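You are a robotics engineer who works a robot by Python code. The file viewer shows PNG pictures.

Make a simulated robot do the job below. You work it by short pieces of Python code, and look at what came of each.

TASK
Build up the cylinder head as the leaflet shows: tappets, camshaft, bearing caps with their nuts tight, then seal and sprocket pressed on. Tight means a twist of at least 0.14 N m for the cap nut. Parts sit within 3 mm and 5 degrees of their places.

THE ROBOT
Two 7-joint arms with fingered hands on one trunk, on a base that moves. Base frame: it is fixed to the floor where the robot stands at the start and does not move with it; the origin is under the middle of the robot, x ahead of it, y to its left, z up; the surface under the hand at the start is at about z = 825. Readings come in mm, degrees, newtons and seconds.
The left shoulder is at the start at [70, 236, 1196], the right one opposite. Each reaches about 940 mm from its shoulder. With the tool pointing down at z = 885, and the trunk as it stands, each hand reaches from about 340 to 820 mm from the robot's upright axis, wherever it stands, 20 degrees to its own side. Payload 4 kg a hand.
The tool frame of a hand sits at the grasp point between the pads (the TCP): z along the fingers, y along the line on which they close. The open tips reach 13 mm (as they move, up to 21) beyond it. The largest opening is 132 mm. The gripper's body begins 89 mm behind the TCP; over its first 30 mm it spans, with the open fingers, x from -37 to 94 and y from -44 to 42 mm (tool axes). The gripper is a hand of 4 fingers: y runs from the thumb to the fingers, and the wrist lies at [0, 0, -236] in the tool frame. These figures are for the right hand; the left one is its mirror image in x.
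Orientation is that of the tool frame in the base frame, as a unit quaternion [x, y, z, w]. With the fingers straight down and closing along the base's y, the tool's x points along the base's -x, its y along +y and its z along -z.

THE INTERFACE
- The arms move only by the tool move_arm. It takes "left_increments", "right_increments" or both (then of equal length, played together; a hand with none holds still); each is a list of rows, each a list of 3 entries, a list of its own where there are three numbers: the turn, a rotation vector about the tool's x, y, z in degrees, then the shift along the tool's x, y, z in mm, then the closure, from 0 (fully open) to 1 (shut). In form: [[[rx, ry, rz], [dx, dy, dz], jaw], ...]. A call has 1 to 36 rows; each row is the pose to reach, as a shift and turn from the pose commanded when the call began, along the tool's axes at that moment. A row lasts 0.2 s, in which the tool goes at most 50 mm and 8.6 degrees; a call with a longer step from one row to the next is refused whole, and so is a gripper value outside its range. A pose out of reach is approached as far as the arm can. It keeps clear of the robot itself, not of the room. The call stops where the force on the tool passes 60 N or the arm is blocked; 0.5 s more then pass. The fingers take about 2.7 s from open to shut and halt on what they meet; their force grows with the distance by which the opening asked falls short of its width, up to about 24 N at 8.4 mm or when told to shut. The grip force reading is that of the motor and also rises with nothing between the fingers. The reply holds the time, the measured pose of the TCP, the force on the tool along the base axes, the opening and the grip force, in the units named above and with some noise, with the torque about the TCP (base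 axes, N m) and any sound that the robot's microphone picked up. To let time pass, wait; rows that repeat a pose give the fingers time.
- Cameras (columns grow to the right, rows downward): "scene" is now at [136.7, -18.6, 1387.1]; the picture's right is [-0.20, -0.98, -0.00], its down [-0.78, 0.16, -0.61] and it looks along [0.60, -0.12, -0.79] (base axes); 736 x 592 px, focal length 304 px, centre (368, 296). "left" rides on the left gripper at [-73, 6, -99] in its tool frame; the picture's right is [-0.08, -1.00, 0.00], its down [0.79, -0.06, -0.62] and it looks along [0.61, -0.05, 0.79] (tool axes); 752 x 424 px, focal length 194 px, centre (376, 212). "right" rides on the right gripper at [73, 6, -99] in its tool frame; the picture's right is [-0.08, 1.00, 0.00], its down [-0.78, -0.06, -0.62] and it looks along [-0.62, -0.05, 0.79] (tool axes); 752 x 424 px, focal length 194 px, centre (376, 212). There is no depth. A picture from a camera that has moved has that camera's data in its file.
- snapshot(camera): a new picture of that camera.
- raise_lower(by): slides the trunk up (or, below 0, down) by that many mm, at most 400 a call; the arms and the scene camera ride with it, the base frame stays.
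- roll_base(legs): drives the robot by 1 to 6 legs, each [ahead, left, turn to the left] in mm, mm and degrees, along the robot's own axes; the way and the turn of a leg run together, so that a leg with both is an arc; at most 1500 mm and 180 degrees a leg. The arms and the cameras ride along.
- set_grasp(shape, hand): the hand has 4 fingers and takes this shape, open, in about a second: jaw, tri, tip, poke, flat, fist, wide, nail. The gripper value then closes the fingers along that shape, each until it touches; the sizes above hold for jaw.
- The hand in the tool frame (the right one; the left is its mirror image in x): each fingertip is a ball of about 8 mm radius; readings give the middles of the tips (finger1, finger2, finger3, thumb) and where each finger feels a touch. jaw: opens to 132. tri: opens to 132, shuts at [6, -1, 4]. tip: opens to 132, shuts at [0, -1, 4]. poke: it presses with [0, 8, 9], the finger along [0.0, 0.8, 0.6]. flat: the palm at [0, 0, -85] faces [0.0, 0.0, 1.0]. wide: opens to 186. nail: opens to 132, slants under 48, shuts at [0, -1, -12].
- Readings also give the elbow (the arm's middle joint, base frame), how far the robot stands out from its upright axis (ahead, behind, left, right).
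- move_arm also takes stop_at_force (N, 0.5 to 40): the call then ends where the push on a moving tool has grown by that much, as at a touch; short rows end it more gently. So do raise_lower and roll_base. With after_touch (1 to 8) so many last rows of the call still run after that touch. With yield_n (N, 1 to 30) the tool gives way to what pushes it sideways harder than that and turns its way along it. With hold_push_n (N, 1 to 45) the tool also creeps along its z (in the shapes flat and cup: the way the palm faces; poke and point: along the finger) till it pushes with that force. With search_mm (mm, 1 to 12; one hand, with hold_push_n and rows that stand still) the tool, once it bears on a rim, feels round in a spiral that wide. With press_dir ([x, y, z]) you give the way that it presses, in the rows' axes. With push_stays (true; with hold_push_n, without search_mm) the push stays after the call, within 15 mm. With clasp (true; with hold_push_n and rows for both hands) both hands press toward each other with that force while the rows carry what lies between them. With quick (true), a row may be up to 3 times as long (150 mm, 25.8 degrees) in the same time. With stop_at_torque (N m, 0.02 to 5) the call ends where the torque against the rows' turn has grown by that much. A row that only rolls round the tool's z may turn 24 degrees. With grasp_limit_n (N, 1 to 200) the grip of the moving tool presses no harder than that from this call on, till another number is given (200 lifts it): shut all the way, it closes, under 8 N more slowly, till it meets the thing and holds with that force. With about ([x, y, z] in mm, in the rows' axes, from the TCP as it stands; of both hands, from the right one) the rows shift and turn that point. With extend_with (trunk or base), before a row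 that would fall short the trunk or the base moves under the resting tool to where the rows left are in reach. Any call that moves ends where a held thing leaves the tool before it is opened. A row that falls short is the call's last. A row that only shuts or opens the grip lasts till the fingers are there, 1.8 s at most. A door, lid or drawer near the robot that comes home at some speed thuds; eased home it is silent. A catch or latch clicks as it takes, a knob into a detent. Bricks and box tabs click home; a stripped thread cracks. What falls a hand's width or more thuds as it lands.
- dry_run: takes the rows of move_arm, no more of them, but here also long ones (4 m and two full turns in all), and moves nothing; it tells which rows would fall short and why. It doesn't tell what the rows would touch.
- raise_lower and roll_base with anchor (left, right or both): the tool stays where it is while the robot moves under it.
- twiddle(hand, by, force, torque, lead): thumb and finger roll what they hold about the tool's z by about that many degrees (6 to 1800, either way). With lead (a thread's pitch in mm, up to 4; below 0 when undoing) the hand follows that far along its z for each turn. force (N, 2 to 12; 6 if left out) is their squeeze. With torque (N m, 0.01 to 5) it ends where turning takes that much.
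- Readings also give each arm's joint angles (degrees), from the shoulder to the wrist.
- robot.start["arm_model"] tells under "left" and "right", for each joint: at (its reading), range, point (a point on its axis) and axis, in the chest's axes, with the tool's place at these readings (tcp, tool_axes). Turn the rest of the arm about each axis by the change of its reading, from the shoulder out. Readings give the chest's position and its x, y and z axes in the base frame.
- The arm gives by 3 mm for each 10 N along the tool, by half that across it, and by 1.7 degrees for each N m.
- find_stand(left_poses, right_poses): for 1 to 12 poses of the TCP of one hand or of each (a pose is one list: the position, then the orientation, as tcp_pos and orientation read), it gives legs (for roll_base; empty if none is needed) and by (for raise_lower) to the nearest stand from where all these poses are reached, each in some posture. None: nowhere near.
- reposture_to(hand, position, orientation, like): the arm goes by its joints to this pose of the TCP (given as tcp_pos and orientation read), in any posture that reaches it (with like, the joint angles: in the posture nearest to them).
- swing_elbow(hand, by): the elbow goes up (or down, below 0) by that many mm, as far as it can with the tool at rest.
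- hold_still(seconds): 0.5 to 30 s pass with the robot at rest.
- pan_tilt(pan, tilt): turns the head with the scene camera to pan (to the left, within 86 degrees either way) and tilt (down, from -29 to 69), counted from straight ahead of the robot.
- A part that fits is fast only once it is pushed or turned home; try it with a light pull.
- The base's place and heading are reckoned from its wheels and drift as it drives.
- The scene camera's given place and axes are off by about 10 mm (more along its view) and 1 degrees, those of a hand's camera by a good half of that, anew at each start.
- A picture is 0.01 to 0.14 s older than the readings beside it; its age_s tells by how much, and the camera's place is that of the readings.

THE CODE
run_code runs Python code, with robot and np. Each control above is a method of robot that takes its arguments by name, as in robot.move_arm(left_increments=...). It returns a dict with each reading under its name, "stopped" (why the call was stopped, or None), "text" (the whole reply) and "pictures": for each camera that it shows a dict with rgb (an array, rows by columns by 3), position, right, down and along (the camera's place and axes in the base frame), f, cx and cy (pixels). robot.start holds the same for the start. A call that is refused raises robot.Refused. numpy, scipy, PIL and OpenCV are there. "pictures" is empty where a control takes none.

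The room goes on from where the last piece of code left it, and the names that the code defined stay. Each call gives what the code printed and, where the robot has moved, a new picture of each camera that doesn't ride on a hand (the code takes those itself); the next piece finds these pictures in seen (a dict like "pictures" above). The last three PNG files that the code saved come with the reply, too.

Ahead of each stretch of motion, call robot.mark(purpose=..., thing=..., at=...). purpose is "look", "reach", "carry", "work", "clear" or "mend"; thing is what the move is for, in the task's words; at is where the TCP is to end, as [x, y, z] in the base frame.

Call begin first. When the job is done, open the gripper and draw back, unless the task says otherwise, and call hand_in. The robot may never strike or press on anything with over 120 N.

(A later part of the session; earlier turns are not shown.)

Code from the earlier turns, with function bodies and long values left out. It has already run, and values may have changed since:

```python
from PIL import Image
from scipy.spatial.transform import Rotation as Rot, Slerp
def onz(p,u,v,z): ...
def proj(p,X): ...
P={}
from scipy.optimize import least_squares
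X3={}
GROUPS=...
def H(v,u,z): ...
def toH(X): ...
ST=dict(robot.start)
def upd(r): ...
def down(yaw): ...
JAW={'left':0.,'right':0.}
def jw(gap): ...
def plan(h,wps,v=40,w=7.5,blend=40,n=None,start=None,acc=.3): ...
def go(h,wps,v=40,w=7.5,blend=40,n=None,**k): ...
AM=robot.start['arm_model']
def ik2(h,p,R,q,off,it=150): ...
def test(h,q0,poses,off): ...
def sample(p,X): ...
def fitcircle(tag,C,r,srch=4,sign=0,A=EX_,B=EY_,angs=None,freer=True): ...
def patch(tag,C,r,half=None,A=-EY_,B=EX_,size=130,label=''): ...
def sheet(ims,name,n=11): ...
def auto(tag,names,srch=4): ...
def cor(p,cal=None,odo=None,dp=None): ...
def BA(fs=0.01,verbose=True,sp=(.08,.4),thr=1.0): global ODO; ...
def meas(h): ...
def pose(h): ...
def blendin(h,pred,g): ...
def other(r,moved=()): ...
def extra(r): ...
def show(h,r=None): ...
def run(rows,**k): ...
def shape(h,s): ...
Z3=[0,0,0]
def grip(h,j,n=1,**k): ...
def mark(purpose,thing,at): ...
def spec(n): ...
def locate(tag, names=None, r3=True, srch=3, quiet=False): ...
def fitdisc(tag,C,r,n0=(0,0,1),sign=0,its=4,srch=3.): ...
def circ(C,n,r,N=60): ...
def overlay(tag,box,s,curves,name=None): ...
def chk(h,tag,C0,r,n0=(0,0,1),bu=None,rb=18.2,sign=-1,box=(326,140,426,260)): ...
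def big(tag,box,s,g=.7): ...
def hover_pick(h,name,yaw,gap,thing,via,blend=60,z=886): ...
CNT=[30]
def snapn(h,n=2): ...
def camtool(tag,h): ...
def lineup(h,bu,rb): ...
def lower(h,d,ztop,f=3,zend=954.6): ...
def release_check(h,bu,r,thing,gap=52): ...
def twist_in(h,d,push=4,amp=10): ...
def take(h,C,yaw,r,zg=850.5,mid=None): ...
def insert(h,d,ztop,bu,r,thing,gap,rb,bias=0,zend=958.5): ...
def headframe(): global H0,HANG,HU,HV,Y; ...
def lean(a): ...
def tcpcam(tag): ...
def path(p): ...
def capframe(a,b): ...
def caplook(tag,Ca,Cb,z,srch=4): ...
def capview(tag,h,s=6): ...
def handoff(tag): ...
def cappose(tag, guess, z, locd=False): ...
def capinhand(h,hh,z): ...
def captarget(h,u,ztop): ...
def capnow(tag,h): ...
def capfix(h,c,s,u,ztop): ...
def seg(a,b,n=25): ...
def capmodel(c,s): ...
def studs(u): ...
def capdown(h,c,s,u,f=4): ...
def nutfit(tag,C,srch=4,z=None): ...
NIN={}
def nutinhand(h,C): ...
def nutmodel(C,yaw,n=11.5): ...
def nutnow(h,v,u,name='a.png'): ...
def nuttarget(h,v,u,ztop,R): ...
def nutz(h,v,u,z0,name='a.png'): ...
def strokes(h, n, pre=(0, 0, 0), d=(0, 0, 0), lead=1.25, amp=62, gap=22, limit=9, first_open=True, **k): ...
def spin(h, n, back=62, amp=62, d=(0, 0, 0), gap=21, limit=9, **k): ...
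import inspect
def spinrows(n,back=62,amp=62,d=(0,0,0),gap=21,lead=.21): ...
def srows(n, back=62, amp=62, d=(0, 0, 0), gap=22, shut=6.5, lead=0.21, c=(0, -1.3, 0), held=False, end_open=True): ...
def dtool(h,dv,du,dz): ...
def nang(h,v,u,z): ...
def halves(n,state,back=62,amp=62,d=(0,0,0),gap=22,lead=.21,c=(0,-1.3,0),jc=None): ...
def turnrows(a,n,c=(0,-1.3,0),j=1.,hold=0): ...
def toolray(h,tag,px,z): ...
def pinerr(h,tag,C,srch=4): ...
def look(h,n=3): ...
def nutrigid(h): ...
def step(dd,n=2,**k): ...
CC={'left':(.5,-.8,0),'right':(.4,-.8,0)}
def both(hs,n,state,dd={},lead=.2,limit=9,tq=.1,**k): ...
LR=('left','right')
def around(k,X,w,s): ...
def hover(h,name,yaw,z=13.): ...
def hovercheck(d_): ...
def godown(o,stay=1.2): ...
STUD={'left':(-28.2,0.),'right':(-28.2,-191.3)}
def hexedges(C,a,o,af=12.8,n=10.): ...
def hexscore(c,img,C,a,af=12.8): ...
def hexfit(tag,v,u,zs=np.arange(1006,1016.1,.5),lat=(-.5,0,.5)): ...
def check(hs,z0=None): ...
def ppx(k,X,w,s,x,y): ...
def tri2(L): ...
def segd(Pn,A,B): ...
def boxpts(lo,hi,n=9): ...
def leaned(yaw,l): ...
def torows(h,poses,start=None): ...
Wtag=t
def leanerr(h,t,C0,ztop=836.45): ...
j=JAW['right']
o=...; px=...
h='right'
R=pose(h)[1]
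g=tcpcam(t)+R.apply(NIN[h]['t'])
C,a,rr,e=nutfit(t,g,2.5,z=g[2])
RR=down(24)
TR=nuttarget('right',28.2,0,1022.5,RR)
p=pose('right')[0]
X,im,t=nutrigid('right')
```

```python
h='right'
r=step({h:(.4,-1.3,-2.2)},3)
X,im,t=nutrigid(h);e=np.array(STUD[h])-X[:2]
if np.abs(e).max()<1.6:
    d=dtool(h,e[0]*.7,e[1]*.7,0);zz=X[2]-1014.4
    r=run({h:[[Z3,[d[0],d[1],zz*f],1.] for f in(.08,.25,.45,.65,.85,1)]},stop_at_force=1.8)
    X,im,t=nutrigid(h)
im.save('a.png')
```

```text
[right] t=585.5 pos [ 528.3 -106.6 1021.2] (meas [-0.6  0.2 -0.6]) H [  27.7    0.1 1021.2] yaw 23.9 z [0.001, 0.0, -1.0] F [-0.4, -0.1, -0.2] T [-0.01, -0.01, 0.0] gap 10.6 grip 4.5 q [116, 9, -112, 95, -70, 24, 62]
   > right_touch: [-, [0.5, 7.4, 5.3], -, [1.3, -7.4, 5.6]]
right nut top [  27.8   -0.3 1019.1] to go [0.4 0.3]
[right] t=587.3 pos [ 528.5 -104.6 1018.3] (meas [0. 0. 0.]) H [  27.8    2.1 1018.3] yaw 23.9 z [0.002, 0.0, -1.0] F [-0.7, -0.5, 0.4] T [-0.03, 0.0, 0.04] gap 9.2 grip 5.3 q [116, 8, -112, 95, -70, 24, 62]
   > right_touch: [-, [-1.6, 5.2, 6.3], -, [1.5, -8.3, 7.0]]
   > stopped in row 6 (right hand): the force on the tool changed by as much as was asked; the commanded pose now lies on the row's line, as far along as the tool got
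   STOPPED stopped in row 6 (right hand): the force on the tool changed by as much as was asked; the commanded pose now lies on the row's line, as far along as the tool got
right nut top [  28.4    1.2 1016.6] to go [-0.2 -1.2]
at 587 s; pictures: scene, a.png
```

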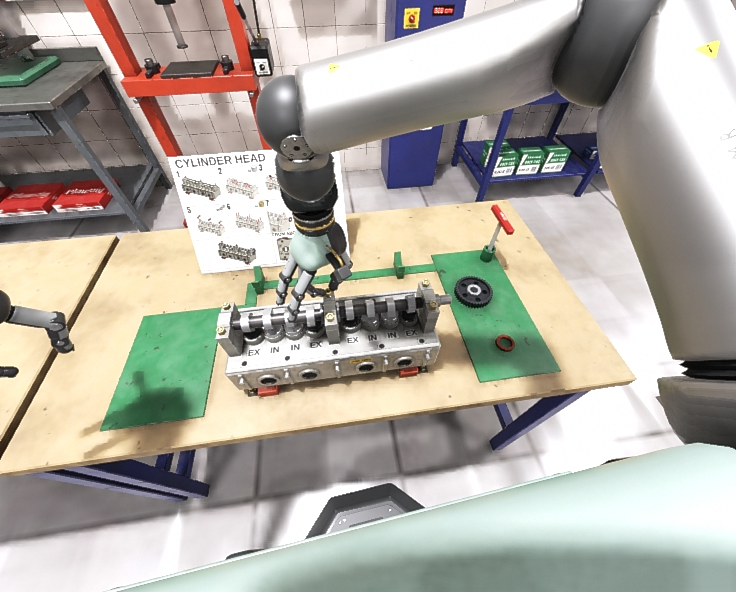

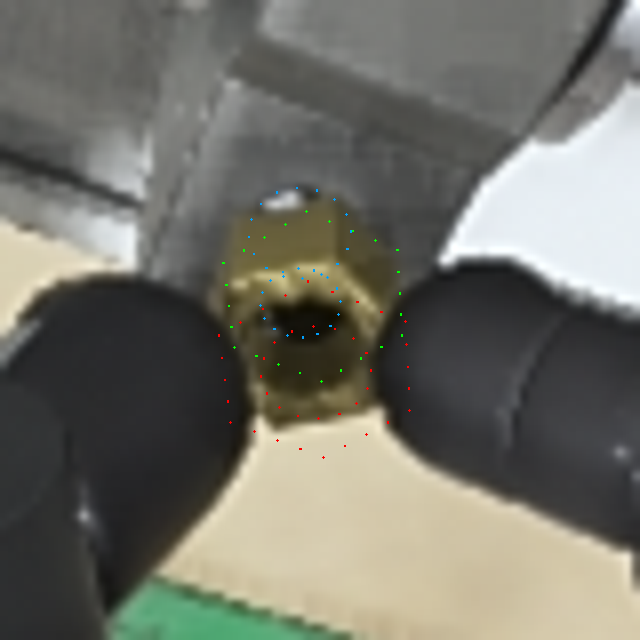

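```python
o=check(['right'])
```

```text
right nut top 1014.0 angle 33.0 score 6.15 0 tcp [  27.8    1.5 1018.2]
at 587 s; pictures: a.png
```

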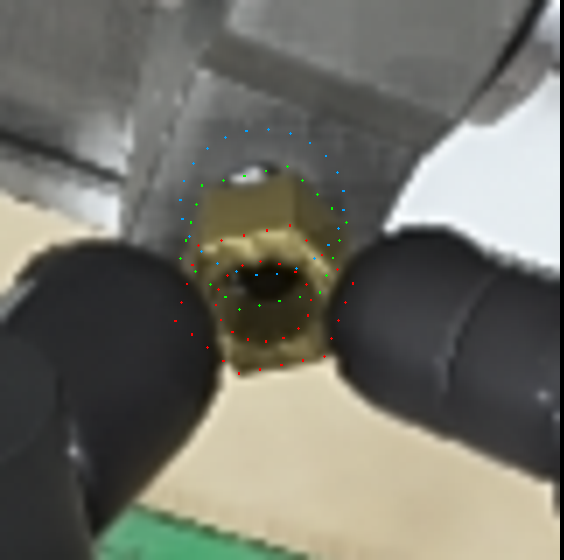

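```python
mark('work','cap nut',H(28.2,0,1012));RO=['right']
r=run({h:turnrows(58,4,CC[h])},hold_push_n=1.5)
dz=1014.3-pose(h)[0][2];du=-toH(pose(h)[0])[1]+.4
st,r=both(RO,6,'endheld',{h:(0,np.clip(du,-1.5,1.5),dz)},back=60,amp=60,gap=22)
o=check(RO)
```

```text
[right] t=588.5 pos [ 531.  -107.  1018.3] (meas [0. 0. 0.]) H [  30.5   -0.2 1018.3] yaw -34.3 z [-0.004, 0.001, -1.0] F [-0.1, -1.7, 3.1] T [0.01, -0.03, 0.03] gap 8.7 grip 4.7 q [110, 10, -103, 93, -79, 19, 117]
   > right_touch: [-, [-1.0, 4.7, 6.9], -, [1.0, -7.4, 6.9]]
[right] t=595.6 pos [ 531.1 -104.9 1012.6] (meas [0. 0. 0.]) H [  30.4    1.9 1012.6] yaw -34.1 z [-0.001, -0.002, -1.0] F [-0.1, 0.1, 0.4] T [0.04, 0.0, 0.03] gap 21.1 grip 0.0 q [115, 8, -111, 94, -71, 23, 120]
right nut top 1014.0 angle 14.0 score 7.0 0 tcp [  28.7    2.3 1012.9]
at 596 s; pictures: scene, a.png
```

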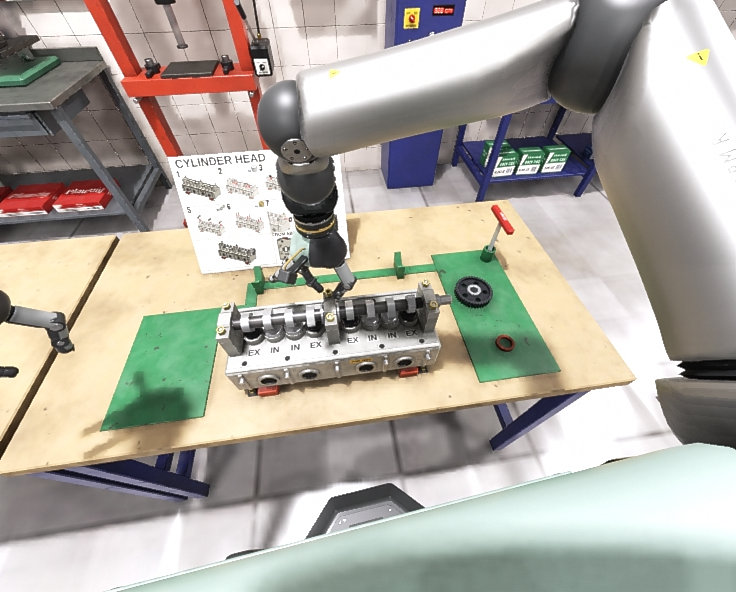

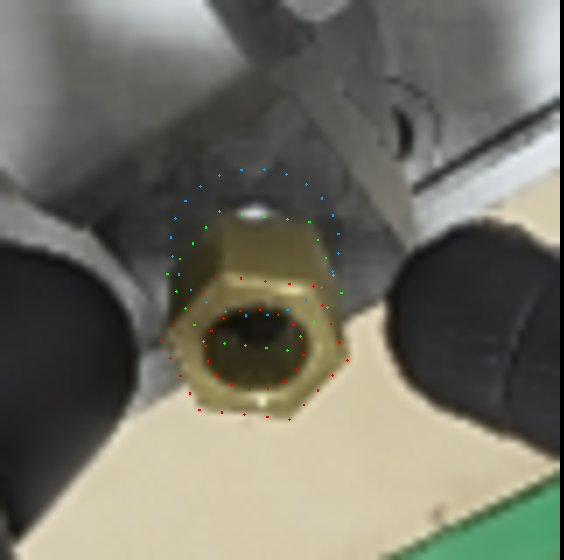

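```python
st,r=both(RO,7,'end',{h:(-.7,-1.4,.4)},back=60,amp=60,gap=22,lead=.1)
if not r['stopped']: st,r=both(RO,7,st,back=60,amp=60,gap=22,lead=.1)
o=check(RO)
```

```text
[right] t=603.8 pos [ 528.3 -106.  1012.5] (meas [0. 0. 0.]) H [  27.7    0.6 1012.5] yaw 25.7 z [-0.005, 0.003, -1.0] F [-1.8, 0.0, -1.8] T [0.02, 0.02, -0.01] gap 10.2 grip 8.9 q [120, 7, -119, 97, -62, 27, 64]
   > right_touch: [-, [-1.0, 5.9, 5.5], -, [2.0, -8.7, 2.5]]
[right] t=611.3 pos [ 530.2 -107.1 1013.6] (meas [0. 0. 0.]) H [  29.7   -0.3 1013.6] yaw -34.3 z [-0.005, -0.003, -1.0] F [0.8, 0.2, -0.2] T [0.02, 0.02, -0.03] gap 21.9 grip 0.0 q [115, 9, -111, 95, -71, 23, 120]
right nut top 1012.75 angle 47.0 score 7.0 0 tcp [  28.6    0.6 1013.1]
at 611 s; pictures: scene, a.png
```

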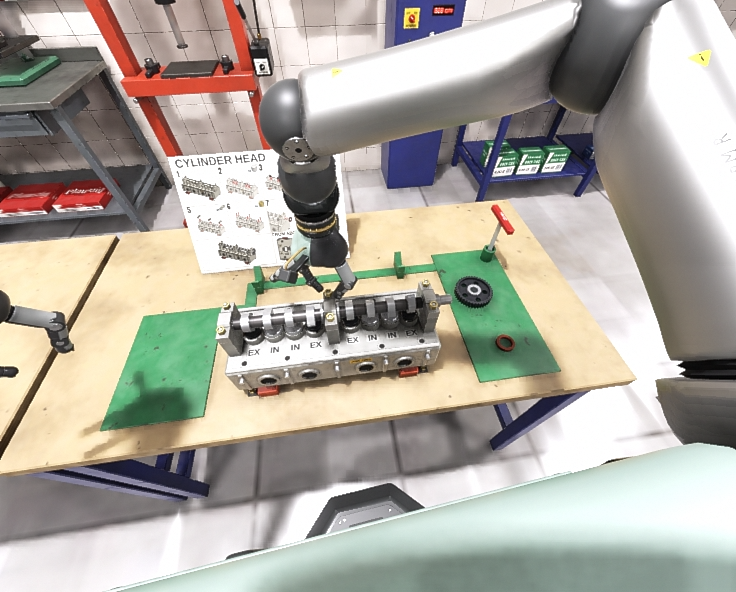

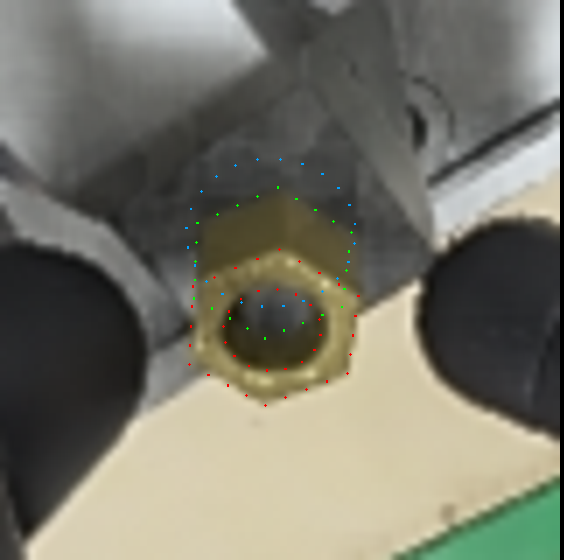

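```python
am=robot.start['arm_model']['right'];print([j['range'] for j in am['joints']] if 'joints' in am else am.keys())
q0=ST['right_joint angles']
for up in(0,70,130):
    print('trunk +',up)
    test('right',q0,[(H(28.2,0,1140),down(86)),(H(-28.2,0,1140),down(86)),(H(-28.2,191.6,1140),down(86)),(H(28.2,191.6,1140),down(86)),(H(28.2,0,1140),down(86)),(H(28.2,-191.3,1140),down(86)),(H(-28.2,-191.3,1140),down(86)),(np.array([711,-572,1150.]),down(86)),(np.array([711,-572,968.]),down(86))],[19,-106,60+up])
```

```text
dict_keys(['at', 'range', 'point', 'axis', 'slides', 'tcp', 'tool_axes'])
trunk + 0
   right [ 529 -107 1140] err 0.0 marg 23 [ 139    3 -124   93  -57   48    3] [ 330 -336 1509]
   right [ 472 -103 1140] err 0.0 marg 27 [ 141    7 -118  104  -57   44   11] [ 319 -360 1518]
   right [ 484   88 1140] err 10.2 marg 2 [ 132  -21 -110   68  -69   50    5] [ 329 -191 1460]
   right [ 541   85 1140] err 25.3 marg 2 [ 136  -21 -124   67  -50   57   12] [ 323 -195 1469]
   right [ 529 -107 1140] err 0.0 marg 21 [ 140    3 -126   93  -55   48    3] [ 327 -334 1512]
   right [ 517 -298 1140] err 0.0 marg 15 [ 145   29 -132  108  -66   41  -16] [ 289 -488 1502]
   right [ 461 -294 1140] err 0.0 marg 17 [ 148   34 -127  120  -67   39   -8] [ 267 -517 1501]
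   right [ 711 -572 1150] err 38.5 marg 1 [ 122   25 -146   39  -83   47  -82] [ 378 -473 1403]
   right [ 711 -572  968] err 12.3 marg 1 [ 100   23 -146   28  -69   51  -76] [ 427 -431 1253]
trunk + 70
   right [ 529 -107 1140] err 0.0 marg 22 [ 132    4 -125   96  -54   39    6] [ 360 -339 1546]
   right [ 472 -103 1140] err 0.0 marg 28 [ 133    7 -119  107  -55   35   14] [ 353 -358 1554]
   right [ 484   88 1140] err 0.0 marg 0 [ 123  -23 -110   67  -71   41    5] [ 354 -179 1485]
   right [ 541   85 1140] err 13.7 marg 0 [ 119  -23 -112   56  -74   40   -6] [ 366 -179 1463]
   right [ 529 -107 1140] err 0.0 marg 18 [ 126    7 -116   94  -66   34    0] [ 381 -355 1518]
   right [ 517 -298 1140] err 0.0 marg 17 [ 134   32 -127  111  -67   30  -13] [ 324 -507 1525]
   right [ 461 -294 1140] err 0.0 marg 18 [ 138   36 -126  123  -66   28   -5] [ 302 -528 1531]
   right [ 711 -572 1150] err 21.4 marg 1 [ 113   24 -146   32  -80   49  -82] [ 400 -465 1428]
   right [ 711 -572  968] err 8.3 marg 1 [  95   24 -146   30  -59   48  -68] [ 423 -442 1298]
trunk + 130
   right [ 529 -107 1140] err 0.0 marg 21 [ 126    3 -126   97  -52   31    7] [ 384 -336 1573]
   right [ 472 -103 1140] err 0.0 marg 26 [ 126    6 -121  108  -54   27   15] [ 380 -352 1579]
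   right [ 484   88 1140] err 0.0 marg 0 [ 116  -23 -111   68  -69   33    7] [ 373 -179 1509]
   right [ 541   85 1140] err 11.2 marg 0 [ 109  -23 -108   54  -77   29   -8] [ 385 -179 1476]
   right [ 529 -107 1140] err 0.0 marg 17 [ 117    7 -114   95  -67   25    1] [ 406 -358 1532]
   right [ 517 -298 1140] err 0.0 marg 18 [ 125   34 -126  112  -66   21  -13] [ 349 -514 1544]
   right [ 461 -294 1140] err 0.0 marg 19 [ 128   37 -125  124  -65   19   -4] [ 331 -532 1551]
   right [ 711 -572 1150] err 12.0 marg 1 [ 106   23 -146   29  -75   49  -80] [ 412 -461 1449]
   right [ 711 -572  968] err 8.6 marg 1 [  86   22 -146   23  -54   48  -66] [ 417 -455 1339]
at 611 s; pictures: none, as the robot has not moved
```

```python
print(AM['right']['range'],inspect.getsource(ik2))
PS=[(np.array([711,-572,965.]),down(86)),(np.array([711,-572,1020.]),down(86))]+[(H(v,u,1140),down(86)) for v in(28.2,-28.2) for u in(-191,0,191.6)]
r=robot.find_stand(right_poses=[list(map(float,p))+list(map(float,R.as_quat())) for p,R in PS]);print(r['text'])
print(ST['text'][ST['text'].find('trunk travel'):])
c=cor(P['Sw']);print('bench front edge',onz(c,10,470,823.5),onz(c,370,415,823.5),onz(c,632,380,823.5),'base front',onz(c,370,484,250),onz(c,370,484,150))
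```

```text
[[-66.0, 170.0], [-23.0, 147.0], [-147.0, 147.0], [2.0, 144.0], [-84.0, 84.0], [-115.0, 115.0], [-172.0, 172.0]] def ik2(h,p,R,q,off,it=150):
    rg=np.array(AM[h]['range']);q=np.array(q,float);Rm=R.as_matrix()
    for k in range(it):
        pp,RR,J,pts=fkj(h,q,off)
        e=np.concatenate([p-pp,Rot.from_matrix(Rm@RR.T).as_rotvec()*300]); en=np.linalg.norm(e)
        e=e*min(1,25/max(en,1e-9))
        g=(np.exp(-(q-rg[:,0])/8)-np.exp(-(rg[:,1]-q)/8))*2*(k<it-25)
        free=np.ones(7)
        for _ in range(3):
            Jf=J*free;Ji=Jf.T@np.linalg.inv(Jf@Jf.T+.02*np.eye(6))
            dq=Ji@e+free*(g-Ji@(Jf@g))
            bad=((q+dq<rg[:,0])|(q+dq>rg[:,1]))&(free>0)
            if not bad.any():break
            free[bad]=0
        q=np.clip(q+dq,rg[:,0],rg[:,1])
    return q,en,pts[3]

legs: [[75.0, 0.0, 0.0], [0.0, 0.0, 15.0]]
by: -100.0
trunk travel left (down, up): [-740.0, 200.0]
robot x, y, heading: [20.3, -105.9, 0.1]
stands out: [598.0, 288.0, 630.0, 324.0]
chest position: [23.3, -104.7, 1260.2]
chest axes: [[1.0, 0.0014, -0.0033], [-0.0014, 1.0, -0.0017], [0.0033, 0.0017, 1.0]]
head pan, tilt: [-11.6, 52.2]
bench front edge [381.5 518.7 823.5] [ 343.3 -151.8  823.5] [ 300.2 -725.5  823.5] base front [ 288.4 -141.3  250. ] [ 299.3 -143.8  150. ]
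at 611 s; pictures: scene
```

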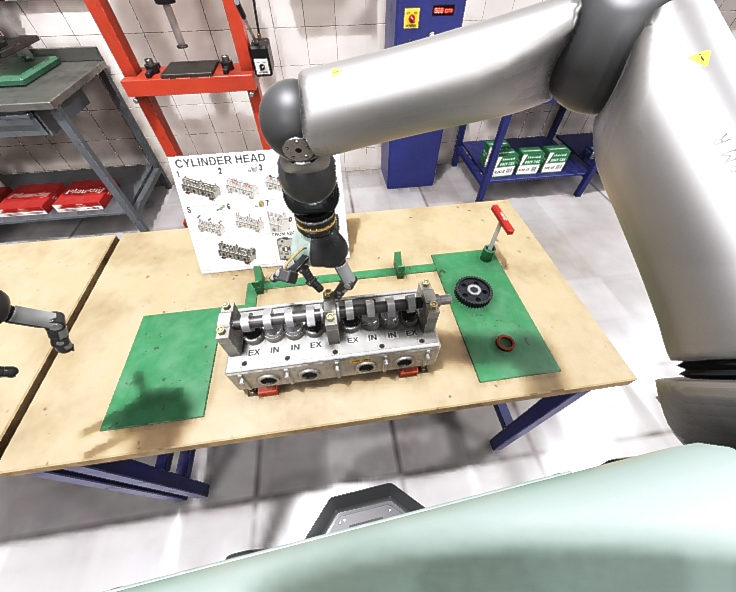

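```python
def testh(h,q0,poses,hd,up,dx=0,dy=0,quiet=False):
    Rz=Rot.from_euler('z',-hd,degrees=True);c0=np.array([20.3+dx,-105.9+dy,0]);q=q0;rg=np.array(AM[h]['range']);out=[]
    for p,R in poses:
        q,e,el=ik2(h,Rz.apply(np.array(p,float)-c0),Rz*R,q,np.array([-1.,0,60+up]),100)
        m=np.minimum(q-rg[:,0],rg[:,1]-q)[:6].min();out.append((round(e),round(m)))
        if not quiet: print('  ',np.round(p).astype(int),'err',round(e,1),'marg',round(m),np.round(q).astype(int))
    return out
seq=[(H(28.2,0,1060),down(60)),(np.array([711,-572,1020.]),down(86)),(np.array([711,-572,965.]),down(86)),(np.array([711,-572,1020.]),down(86))]+[(H(v,u,1145),down(86)) for v,u in((28.2,-191),(-28.2,-191),(-28.2,0),(28.2,0),(28.2,191.6),(-28.2,191.6))]
for hd in(15,20,25):
    for up in(0,60):
        print(hd,up,testh('right',q0,seq,hd,up,quiet=True))
print('dx40',testh('right',q0,seq,15,0,dx=40,quiet=True))
testh('right',q0,seq,22,0)
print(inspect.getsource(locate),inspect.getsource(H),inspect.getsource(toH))
```

```text
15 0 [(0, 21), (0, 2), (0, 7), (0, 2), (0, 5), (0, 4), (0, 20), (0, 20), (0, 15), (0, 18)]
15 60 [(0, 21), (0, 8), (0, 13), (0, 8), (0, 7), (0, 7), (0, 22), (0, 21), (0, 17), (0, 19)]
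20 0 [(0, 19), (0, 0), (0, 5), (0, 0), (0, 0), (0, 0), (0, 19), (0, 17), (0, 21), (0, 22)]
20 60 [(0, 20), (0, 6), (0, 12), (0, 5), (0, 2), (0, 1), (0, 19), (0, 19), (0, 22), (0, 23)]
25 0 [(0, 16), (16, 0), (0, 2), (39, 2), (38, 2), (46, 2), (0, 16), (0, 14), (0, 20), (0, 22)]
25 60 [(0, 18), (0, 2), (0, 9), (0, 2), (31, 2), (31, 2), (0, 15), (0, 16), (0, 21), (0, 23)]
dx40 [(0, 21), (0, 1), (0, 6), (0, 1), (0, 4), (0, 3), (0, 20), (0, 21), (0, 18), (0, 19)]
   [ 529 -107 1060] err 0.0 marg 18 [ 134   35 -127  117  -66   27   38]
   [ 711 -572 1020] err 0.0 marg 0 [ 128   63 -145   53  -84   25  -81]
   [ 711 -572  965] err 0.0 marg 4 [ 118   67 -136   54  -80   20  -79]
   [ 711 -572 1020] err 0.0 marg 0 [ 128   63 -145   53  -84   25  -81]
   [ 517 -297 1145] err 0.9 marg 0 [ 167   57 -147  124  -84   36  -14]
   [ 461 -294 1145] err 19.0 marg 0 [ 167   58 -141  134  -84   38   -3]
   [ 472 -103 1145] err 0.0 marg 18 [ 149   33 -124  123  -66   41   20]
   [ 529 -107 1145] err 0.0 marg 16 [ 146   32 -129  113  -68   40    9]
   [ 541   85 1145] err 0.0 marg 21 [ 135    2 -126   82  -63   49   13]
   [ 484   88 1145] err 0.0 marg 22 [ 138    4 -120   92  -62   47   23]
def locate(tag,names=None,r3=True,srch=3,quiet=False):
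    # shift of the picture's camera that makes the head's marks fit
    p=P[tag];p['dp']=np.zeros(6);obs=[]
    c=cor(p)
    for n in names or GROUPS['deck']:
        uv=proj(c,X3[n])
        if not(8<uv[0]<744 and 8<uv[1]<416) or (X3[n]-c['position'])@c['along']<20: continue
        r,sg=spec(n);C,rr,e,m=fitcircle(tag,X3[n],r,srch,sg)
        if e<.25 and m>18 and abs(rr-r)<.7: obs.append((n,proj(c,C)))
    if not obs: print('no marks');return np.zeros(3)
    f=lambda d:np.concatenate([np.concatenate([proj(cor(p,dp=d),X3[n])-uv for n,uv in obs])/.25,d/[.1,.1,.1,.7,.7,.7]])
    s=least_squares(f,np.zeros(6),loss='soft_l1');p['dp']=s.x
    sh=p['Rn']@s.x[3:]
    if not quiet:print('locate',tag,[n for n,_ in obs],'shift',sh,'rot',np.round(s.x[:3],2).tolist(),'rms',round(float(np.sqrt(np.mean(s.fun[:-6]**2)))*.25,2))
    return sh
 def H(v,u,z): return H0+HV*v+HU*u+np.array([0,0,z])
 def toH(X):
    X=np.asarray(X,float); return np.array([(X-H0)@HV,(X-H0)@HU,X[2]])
at 611 s; pictures: none, as the robot has not moved
```

```python
for hd in(9,12,15):
    for up in(100,150):
        print(hd,up,testh('right',q0,seq,hd,up,quiet=True))
testh('right',q0,seq,13,130)
```

```text
9 100 [(0, 21), (0, 12), (0, 17), (0, 12), (0, 11), (0, 13), (0, 23), (0, 23), (0, 9), (0, 12)]
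9 150 [(0, 19), (0, 13), (0, 15), (0, 16), (0, 11), (0, 13), (0, 22), (0, 23), (0, 9), (0, 11)]
12 100 [(0, 21), (0, 13), (0, 17), (0, 12), (0, 10), (0, 10), (0, 23), (0, 23), (0, 14), (0, 15)]
12 150 [(0, 19), (0, 14), (0, 19), (0, 16), (0, 10), (0, 10), (0, 22), (0, 23), (0, 14), (0, 15)]
15 100 [(0, 20), (0, 13), (0, 17), (0, 11), (0, 8), (0, 8), (0, 22), (0, 22), (0, 18), (0, 19)]
15 150 [(0, 19), (0, 15), (0, 20), (0, 16), (0, 8), (0, 8), (0, 22), (0, 22), (0, 18), (0, 19)]
   [ 529 -107 1060] err 0.0 marg 20 [ 116   21 -127  108  -57   15   36]
   [ 711 -572 1020] err 0.0 marg 14 [ 100   50 -133   45  -67   29  -74]
   [ 711 -572  965] err 0.0 marg 19 [  90   48 -128   39  -64   28  -75]
   [ 711 -572 1020] err 0.0 marg 14 [  98   50 -128   43  -70   27  -77]
   [ 517 -297 1145] err 0.0 marg 9 [ 131   54 -129  123  -75   17  -10]
   [ 461 -294 1145] err 0.0 marg 9 [ 137   57 -131  135  -73   17   -1]
   [ 472 -103 1145] err 0.0 marg 22 [ 126   24 -120  120  -62   22   20]
   [ 529 -107 1145] err 0.0 marg 22 [ 125   23 -124  109  -62   24   10]
   [ 541   85 1145] err 0.0 marg 15 [ 118   -8 -122   75  -62   36   11]
   [ 484   88 1145] err 0.0 marg 17 [ 120   -6 -117   86  -61   32   21]
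at 611 s; pictures: none, as the robot has not moved
```

```python
mark('reach','socket wrench',pose('right')[0]+[0,0,130])
r=other(robot.raise_lower(by=130),moved=LR);show('right')
tA=snapn('right',4);locate(tA)
r=other(robot.roll_base(legs=[[0,0,12]],anchor='right'),moved=LR);show('right');show('left')
print(ST['text'][ST['text'].find('trunk travel'):])
tB=snapn('right',4);locate(tB,srch=5)
print({k:v for k,v in GROUPS.items()},list(X3))
overlay(tB,(0,0,752,424),2,[np.concatenate([circ(X3[n],(0,0,1),spec(n)[0],12) for n in GROUPS['deck']])],'a.png')
```

```text
[right] t=613.4 pos [ 531.  -106.3 1141.9] (meas [0. 0. 0.]) H [  30.4    0.5 1141.9] yaw -34.2 z [-0.006, -0.0, -1.0] F [0.1, 0.5, 0.9] T [-0.02, 0.0, -0.02] gap 22.3 grip 0.1 q [115, 9, -111, 95, -71, 23, 120]
locate R240 ['F1', 'F2', 'F4', 'F5', 'N3', 'N4', 'N5'] shift [-1.4 -0.2 -0.3] rot [0.06, -0.12, -0.05] rms 0.07
[right] t=615.7 pos [ 529.8 -106.1 1144.4] (meas [0. 0. 0.]) H [  29.2    0.6 1144.4] yaw -34.1 z [0.002, -0.001, -1.0] F [-0.2, 0.8, -0.2] T [-0.01, 0.01, 0.01] gap 22.3 grip 0.1 q [116, 25, -113, 108, -72, 19, 127]
[left] t=615.7 pos [ 351.1  403.2 1188.8] (meas [0. 0. 0.]) H [-180.7  497.9 1188.8] yaw 35.3 z [-0.004, -0.001, -1.0] F [0.1, -0.9, -0.1] T [-0.01, -0.01, -0.03] gap 50.6 grip 0.0 q [152, 66, -146, 114, -84, 21, -119]
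trunk travel left (down, up): [-870.0, 70.0]
robot x, y, heading: [20.9, -108.5, 12.2]
stands out: [599.0, 288.0, 629.0, 429.0]
chest position: [22.4, -104.9, 1390.7]
chest axes: [[0.9776, 0.2105, -0.0032], [-0.2105, 0.9776, -0.0012], [0.0029, 0.0018, 1.0]]
head pan, tilt: [-11.6, 52.2]
locate R241 ['F1', 'F2', 'F4', 'F5', 'N3', 'N4', 'N5'] shift [-0.5 -0.3 -0.1] rot [0.0, -0.22, 0.04] rms 0.08
{'deck': ['F1', 'F2', 'F3', 'F4', 'F5', 'N1', 'N2', 'N3', 'N4', 'N5'], 'mat': ['mLnl', 'mLnr', 'mRnl', 'mRnr', 'mRfl'], 'stud': ['sLF', 'sLN', 'sMF', 'sMN', 'sRF', 'sRN'], 'cap': ['cLf', 'cLn', 'c1n', 'c1f', 'c2l', 'c2r'], 'nut': ['nL1', 'nL2', 'nL3', 'nR1', 'nR2', 'nR3'], 'tS': ['tS1', 'tS2', 'tS3', 'tS4'], 'tB': ['tB1', 'tB2', 'tB3', 'tB4']} ['F1', 'F2', 'F4', 'F5', 'N1', 'N2', 'N3', 'N4', 'N5', 'mLnl', 'mLnr', 'cLf', 'cLn', 'nL3', 'tS1', 'tS2', 'tS3', 'tB1', 'mRnl', 'mRnr', 'mRfl', 'c1n', 'c1f', 'c2l', 'c2r', 'nR1', 'nR2', 'nR3', 'spr', 'sLF', 'sLN', 'sMF', 'sMN', 'sRF', 'sRN', 'tS4', 'tB2', 'nL2', 'nL1', 'tB3', 'tB4', 'F3']
at 616 s; pictures: scene, a.png
```

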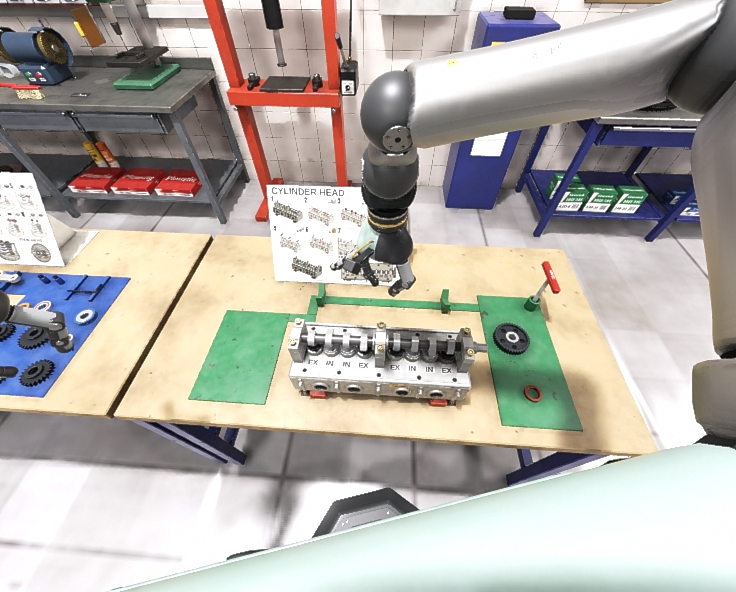

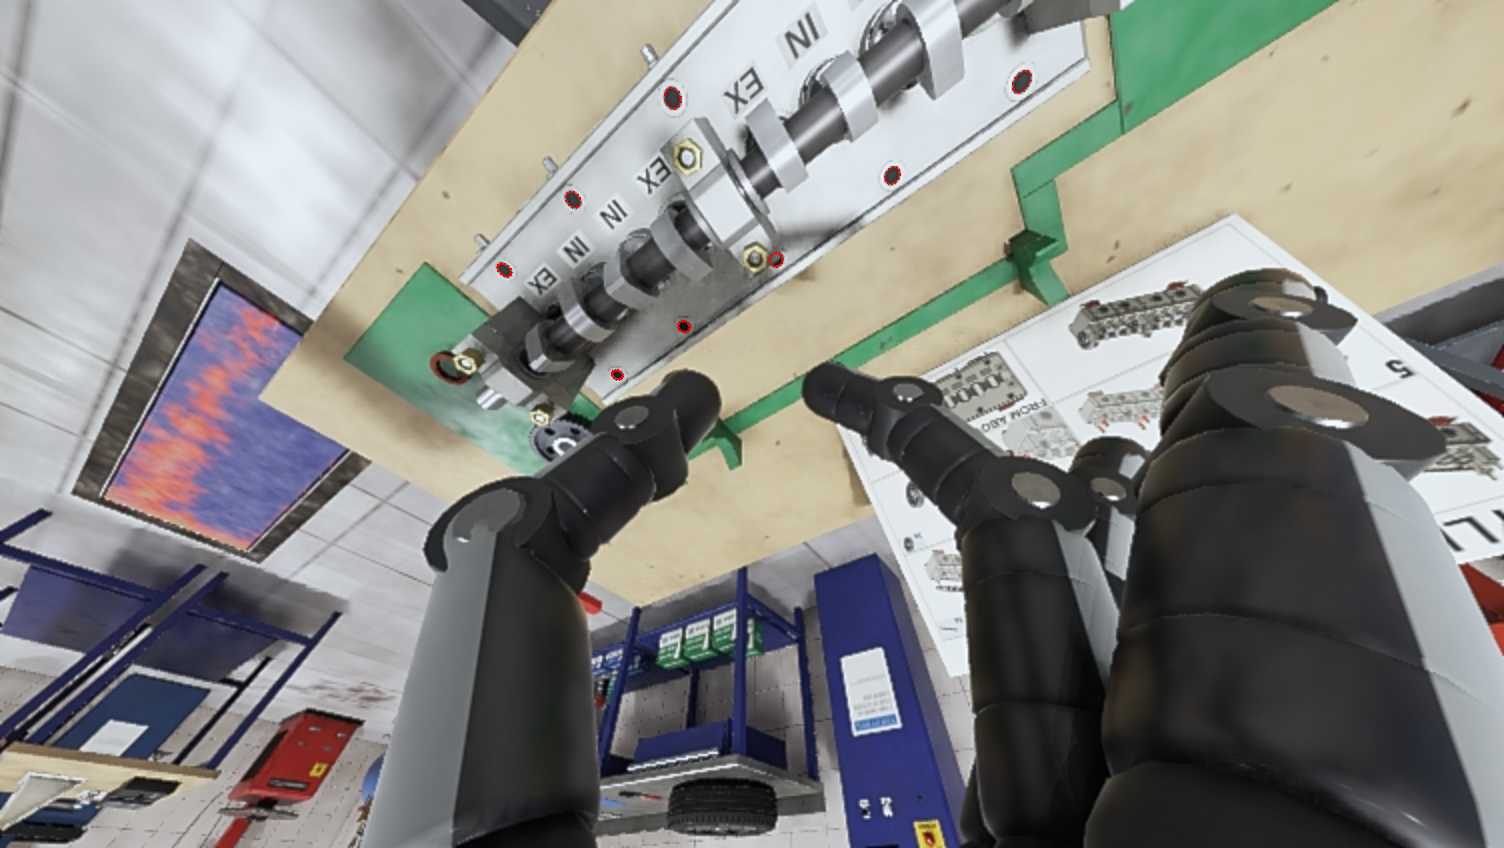

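```python
RW=down(86.3);TW=np.array([710.5,-571.5,1012.]);p=pose('right')[0]
wr=[(np.array([660,-470,1090.]),down(70),jw(120)),(TW+[0,0,25],RW,0.),(TW,RW,0.)]
pp=plan('right',wr,38,7.5,40);print(robot.dry_run(right_increments=torows('right',pp+[(TW-[0,0,45],RW,0)]))['text'].split('\n')[0])
mark('reach','socket wrench',TW-[0,0,43])
r=run({'right':torows('right',pp)})
t=look('right',4);Image.fromarray(P[t]['rgb']).resize((1504,848),Image.BICUBIC).save('a.png');tW1=t;print(ST['right_fingertips'],tcpcam(t))
```

```text
every row is in reach
[right] t=620.5 pos [ 711.2 -572.2 1010.9] (meas [ 0.7 -0.8 -1.1]) H [ 239.1 -453.4 1010.9] yaw 86.1 z [0.001, 0.002, -1.0] F [-0.2, -0.3, -1.0] T [0.02, 0.03, 0.01] gap 125.1 grip 0.0 q [96, 49, -127, 43, -68, 27, -76]
[[23.0, 101.3, -11.4], [-1.0, 73.7, 4.7], [-23.0, 103.0, -12.3], [0.2, -71.7, 4.2]] [ 712.3 -572.3 1009.4]
at 621 s; pictures: scene, a.png
```

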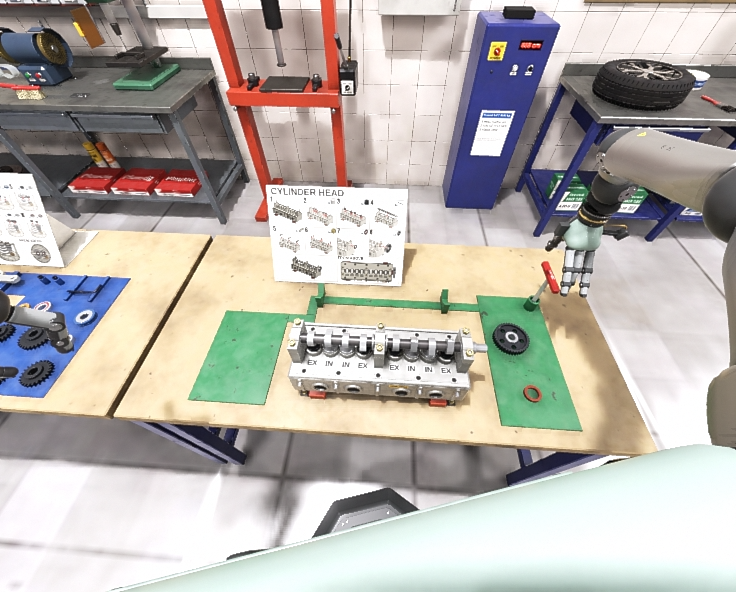

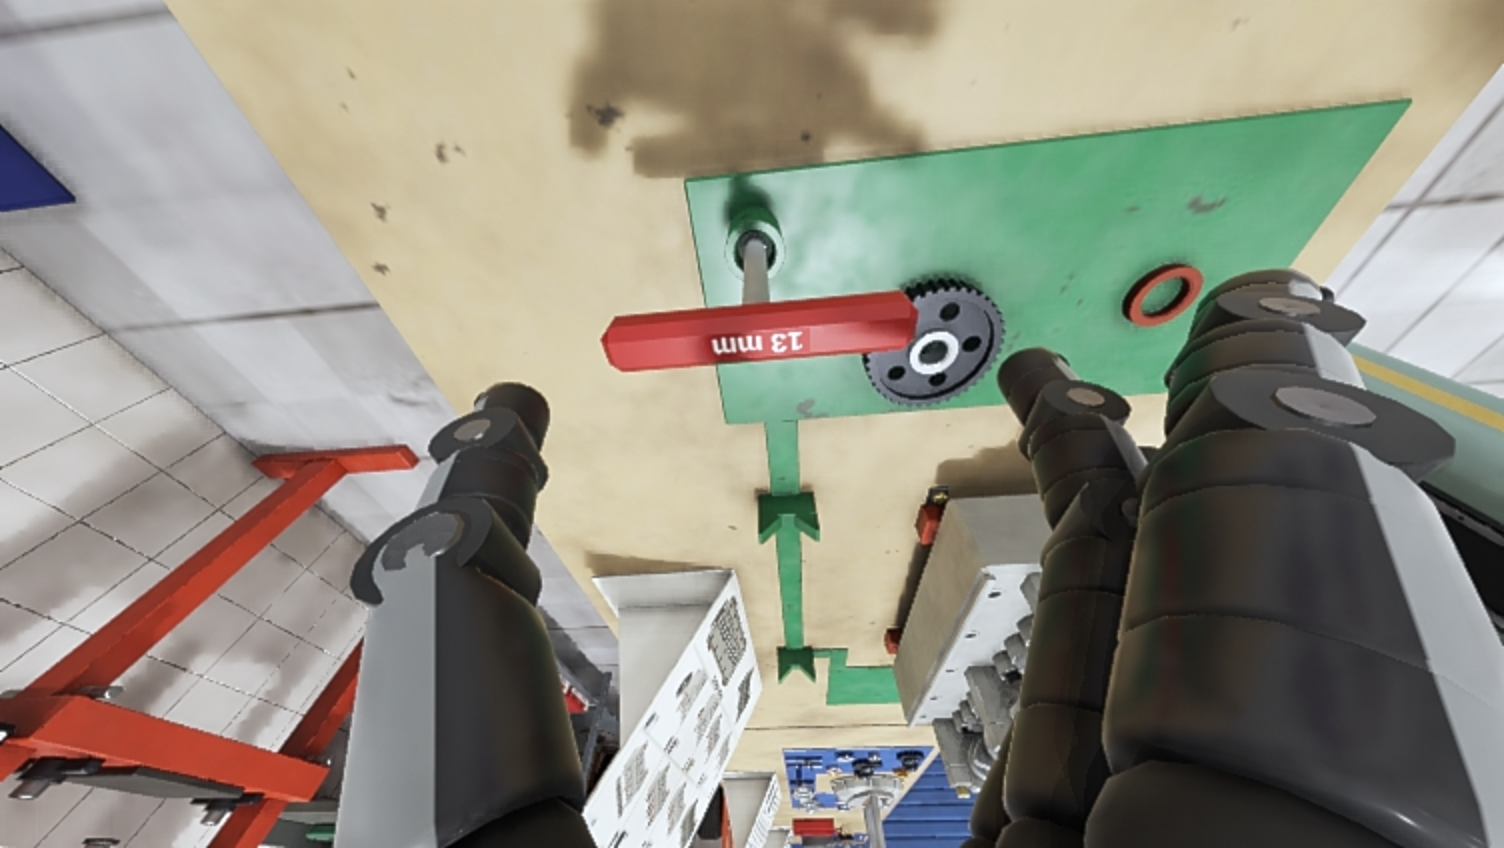

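```python
def handle(C,hd,L=110,W=18,Hh=18,ch=4):
    ax=np.array([np.cos(np.radians(hd)),np.sin(np.radians(hd)),0]);sd=np.array([-ax[1],ax[0],0]);up=np.array([0,0,1.]);pts=[]
    sec=[(W/2,Hh/2-ch),(W/2-ch,Hh/2),(-W/2+ch,Hh/2),(-W/2,Hh/2-ch),(-W/2,-Hh/2+ch),(-W/2+ch,-Hh/2),(W/2-ch,-Hh/2),(W/2,-Hh/2+ch)]
    for s,z in sec: pts.append(seg(C-ax*(L/2-ch)+sd*s+up*z,C+ax*(L/2-ch)+sd*s+up*z,14))
    for e in(-1,1):
        q=[C+ax*e*L/2+sd*a_*(W/2-ch)+up*b_*(Hh/2-ch) for a_,b_ in((1,1),(-1,1),(-1,-1),(1,-1),(1,1))]
        for i in range(4): pts.append(seg(q[i],q[i+1],5))
    return np.concatenate(pts)
def wrenchviews(C,hd,HC,**k):
    cur=[handle(C,hd,**k),np.concatenate([circ(HC,(0,0,1),16,30),circ(HC,(0,0,1),11,24),circ(np.r_[HC[:2],827],(0,0,1),16,30)])]
    a=overlay(tW1,(290,90,470,200),7,cur);b=overlay(Wtag,(140,140,270,260),6,cur)
    a.save('a.png');b.save('b.png');overlay('R63',(40,0,240,130),6,cur,'c.png')
wrenchviews(np.array([710.5,-571.5,966]),-3.7,np.array([711.5,-572.7,866]))
```

```text
at 621 s; pictures: a.png, b.png, c.png
```

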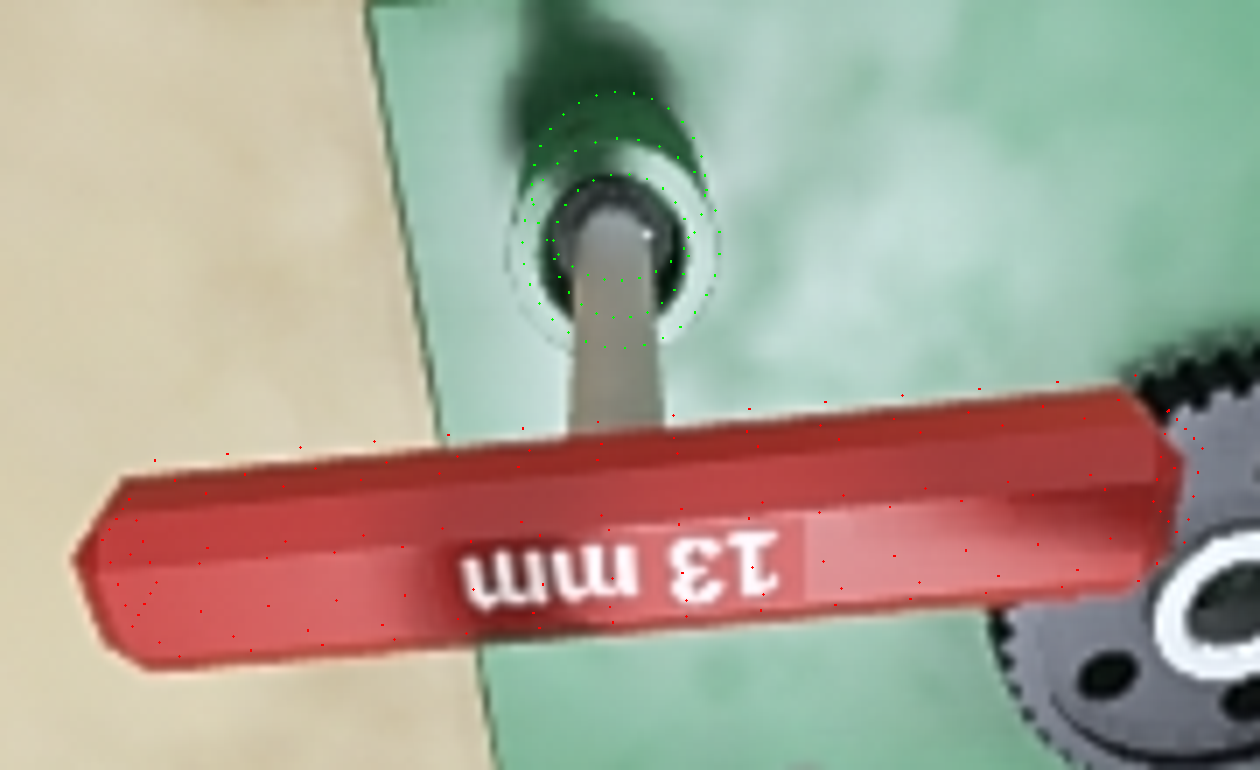

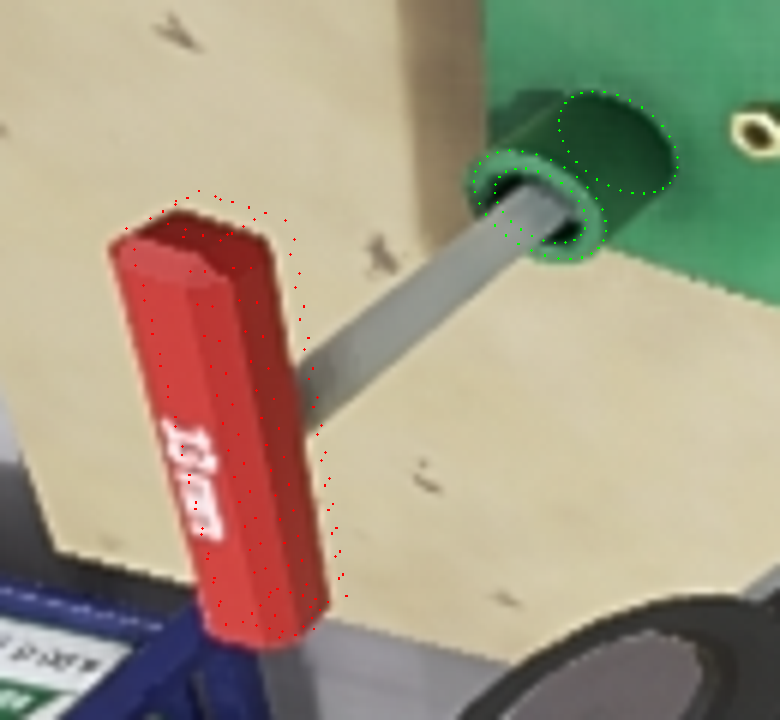

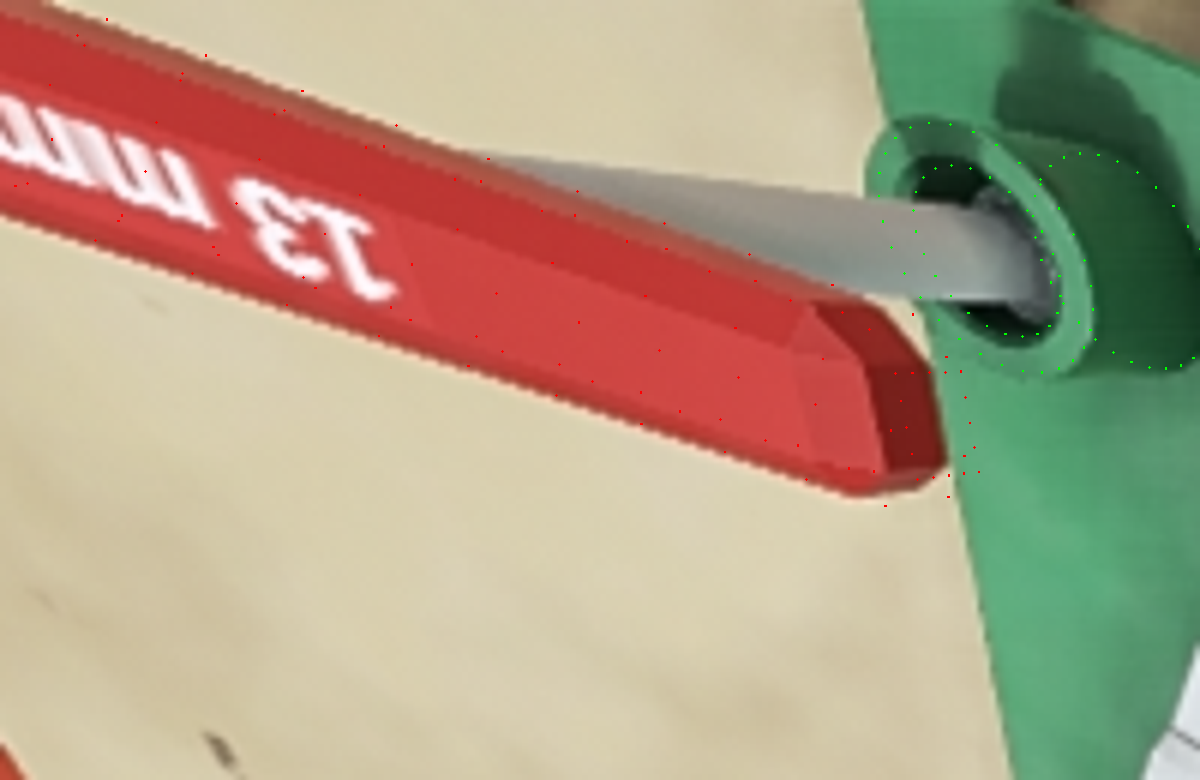

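```python
import cv2
from scipy.spatial import ConvexHull
def hverts(x):
    C=x[:3];hd,L,W,Hh,ch=x[3:8]
    ax=np.array([np.cos(np.radians(hd)),np.sin(np.radians(hd)),0]);sd=np.array([-ax[1],ax[0],0]);up=np.array([0,0,1.]);V=[]
    for e in(-1,1):
        for s in(-1,1):
            for z in(-1,1):
                V+=[C+ax*e*(L/2-ch)+sd*s*(W/2-ch)+up*z*Hh/2,C+ax*e*(L/2-ch)+sd*s*W/2+up*z*(Hh/2-ch),C+ax*e*L/2+sd*s*(W/2-ch)+up*z*(Hh/2-ch)]
    return np.array(V)
def redcontour(tag,box):
    im=P[tag]['rgb'][box[1]:box[3],box[0]:box[2]].astype(np.float32);s=4;im=cv2.resize(im,None,fx=s,fy=s,interpolation=cv2.INTER_CUBIC)
    f=(im[...,0]-im[...,1])/(im[...,0]+im[...,1]+10);m=(f>.22).astype(np.uint8)
    cs,_=cv2.findContours(m,cv2.RETR_EXTERNAL,cv2.CHAIN_APPROX_NONE);c=max(cs,key=cv2.contourArea)[:,0].astype(float)
    ok=(c[:,0]>2)&(c[:,1]>2)&(c[:,0]<m.shape[1]-3)&(c[:,1]<m.shape[0]-3)
    return ((c[ok]+.5)/s-.5+box[:2])[::6]
def hulld(V2,pts):
    hq=ConvexHull(V2).equations;return (pts@hq[:,:2].T+hq[:,2]).max(1)
VW=[(tW1,(290,130,470,200)),(Wtag,(140,160,210,260)),('R63',(40,0,210,100))]
CT={k:redcontour(k,b) for k,b in VW}
def fres(x):
    return np.concatenate([hulld(proj(cor(P[k]),hverts(x)),CT[k]) for k,_ in VW])
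s=least_squares(fres,np.array([711,-572,968,-3.7,110,18,18,4.]),loss='soft_l1',f_scale=.4,diff_step=1e-4,x_scale=1);print(s.x,np.sqrt(np.mean(s.fun**2)));WH=s.x
for k,_ in VW[:1]:
    print(fitcircle(k,np.array([711.5,-572.7,866]),11,2,1))
R=pose('right')[1];print('handle in cam tool frame',R.inv().apply(WH[:3]-tcpcam(tW1)))
```

```text
[ 712.1 -572.   969.6   -3.4  111.    17.2   17.2    4.1] 3.8392112753169005
(array([ 713.1, -571.7,  866. ]), np.float64(12.147749882964295), 0.1526901284865363, 99.35426206142105)
handle in cam tool frame [-0.2  0.2 39.7]
at 621 s; pictures: none, as the robot has not moved
```

```python
r=run({'right':[[[0,0,-.4*f],[.8*f,.4*f,37.8*f],0.] for f in(.1,.3,.55,.78,.93,1)]},stop_at_force=4)
t=look('right',4);tW2=t;R=pose('right')[1];T=tcpcam(t);print(ST['right_fingertips'])
CT[t]=redcontour(t,(270,160,490,240))
f2=lambda d:hulld(proj(cor(P[t]),hverts(np.r_[WH[:3]+d[:3],WH[3]+d[3],WH[4:]])),CT[t])
s=least_squares(f2,np.zeros(4),loss='cauchy',f_scale=.4);print(s.x,np.median(np.abs(s.fun)),'in tool',R.inv().apply(WH[:3]+s.x[:3]-T))
overlay(t,(250,100,510,260),5,[handle(WH[:3]+s.x[:3],WH[3]+s.x[3],111,17.2,17.2,4.1)],'a.png')
```

```text
[right] t=623.4 pos [ 710.7 -572.8  972.5] (meas [-0.   0.2 -0.5]) H [ 238.7 -454.   972.5] yaw 86.5 z [0.001, 0.002, -1.0] F [-0.4, -0.5, 0.5] T [-0.01, 0.01, -0.03] gap 131.2 grip 0.1 q [90, 47, -127, 39, -64, 28, -76]
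[[23.0, 101.3, -11.4], [-1.0, 73.7, 4.7], [-23.0, 103.0, -12.3], [-0.3, -75.4, 3.5]]
[ 0.1  0.4 -0.4  0. ] 0.15687062489078585 in tool [0.2 0.1 2.6]
at 623 s; pictures: scene, a.png
```

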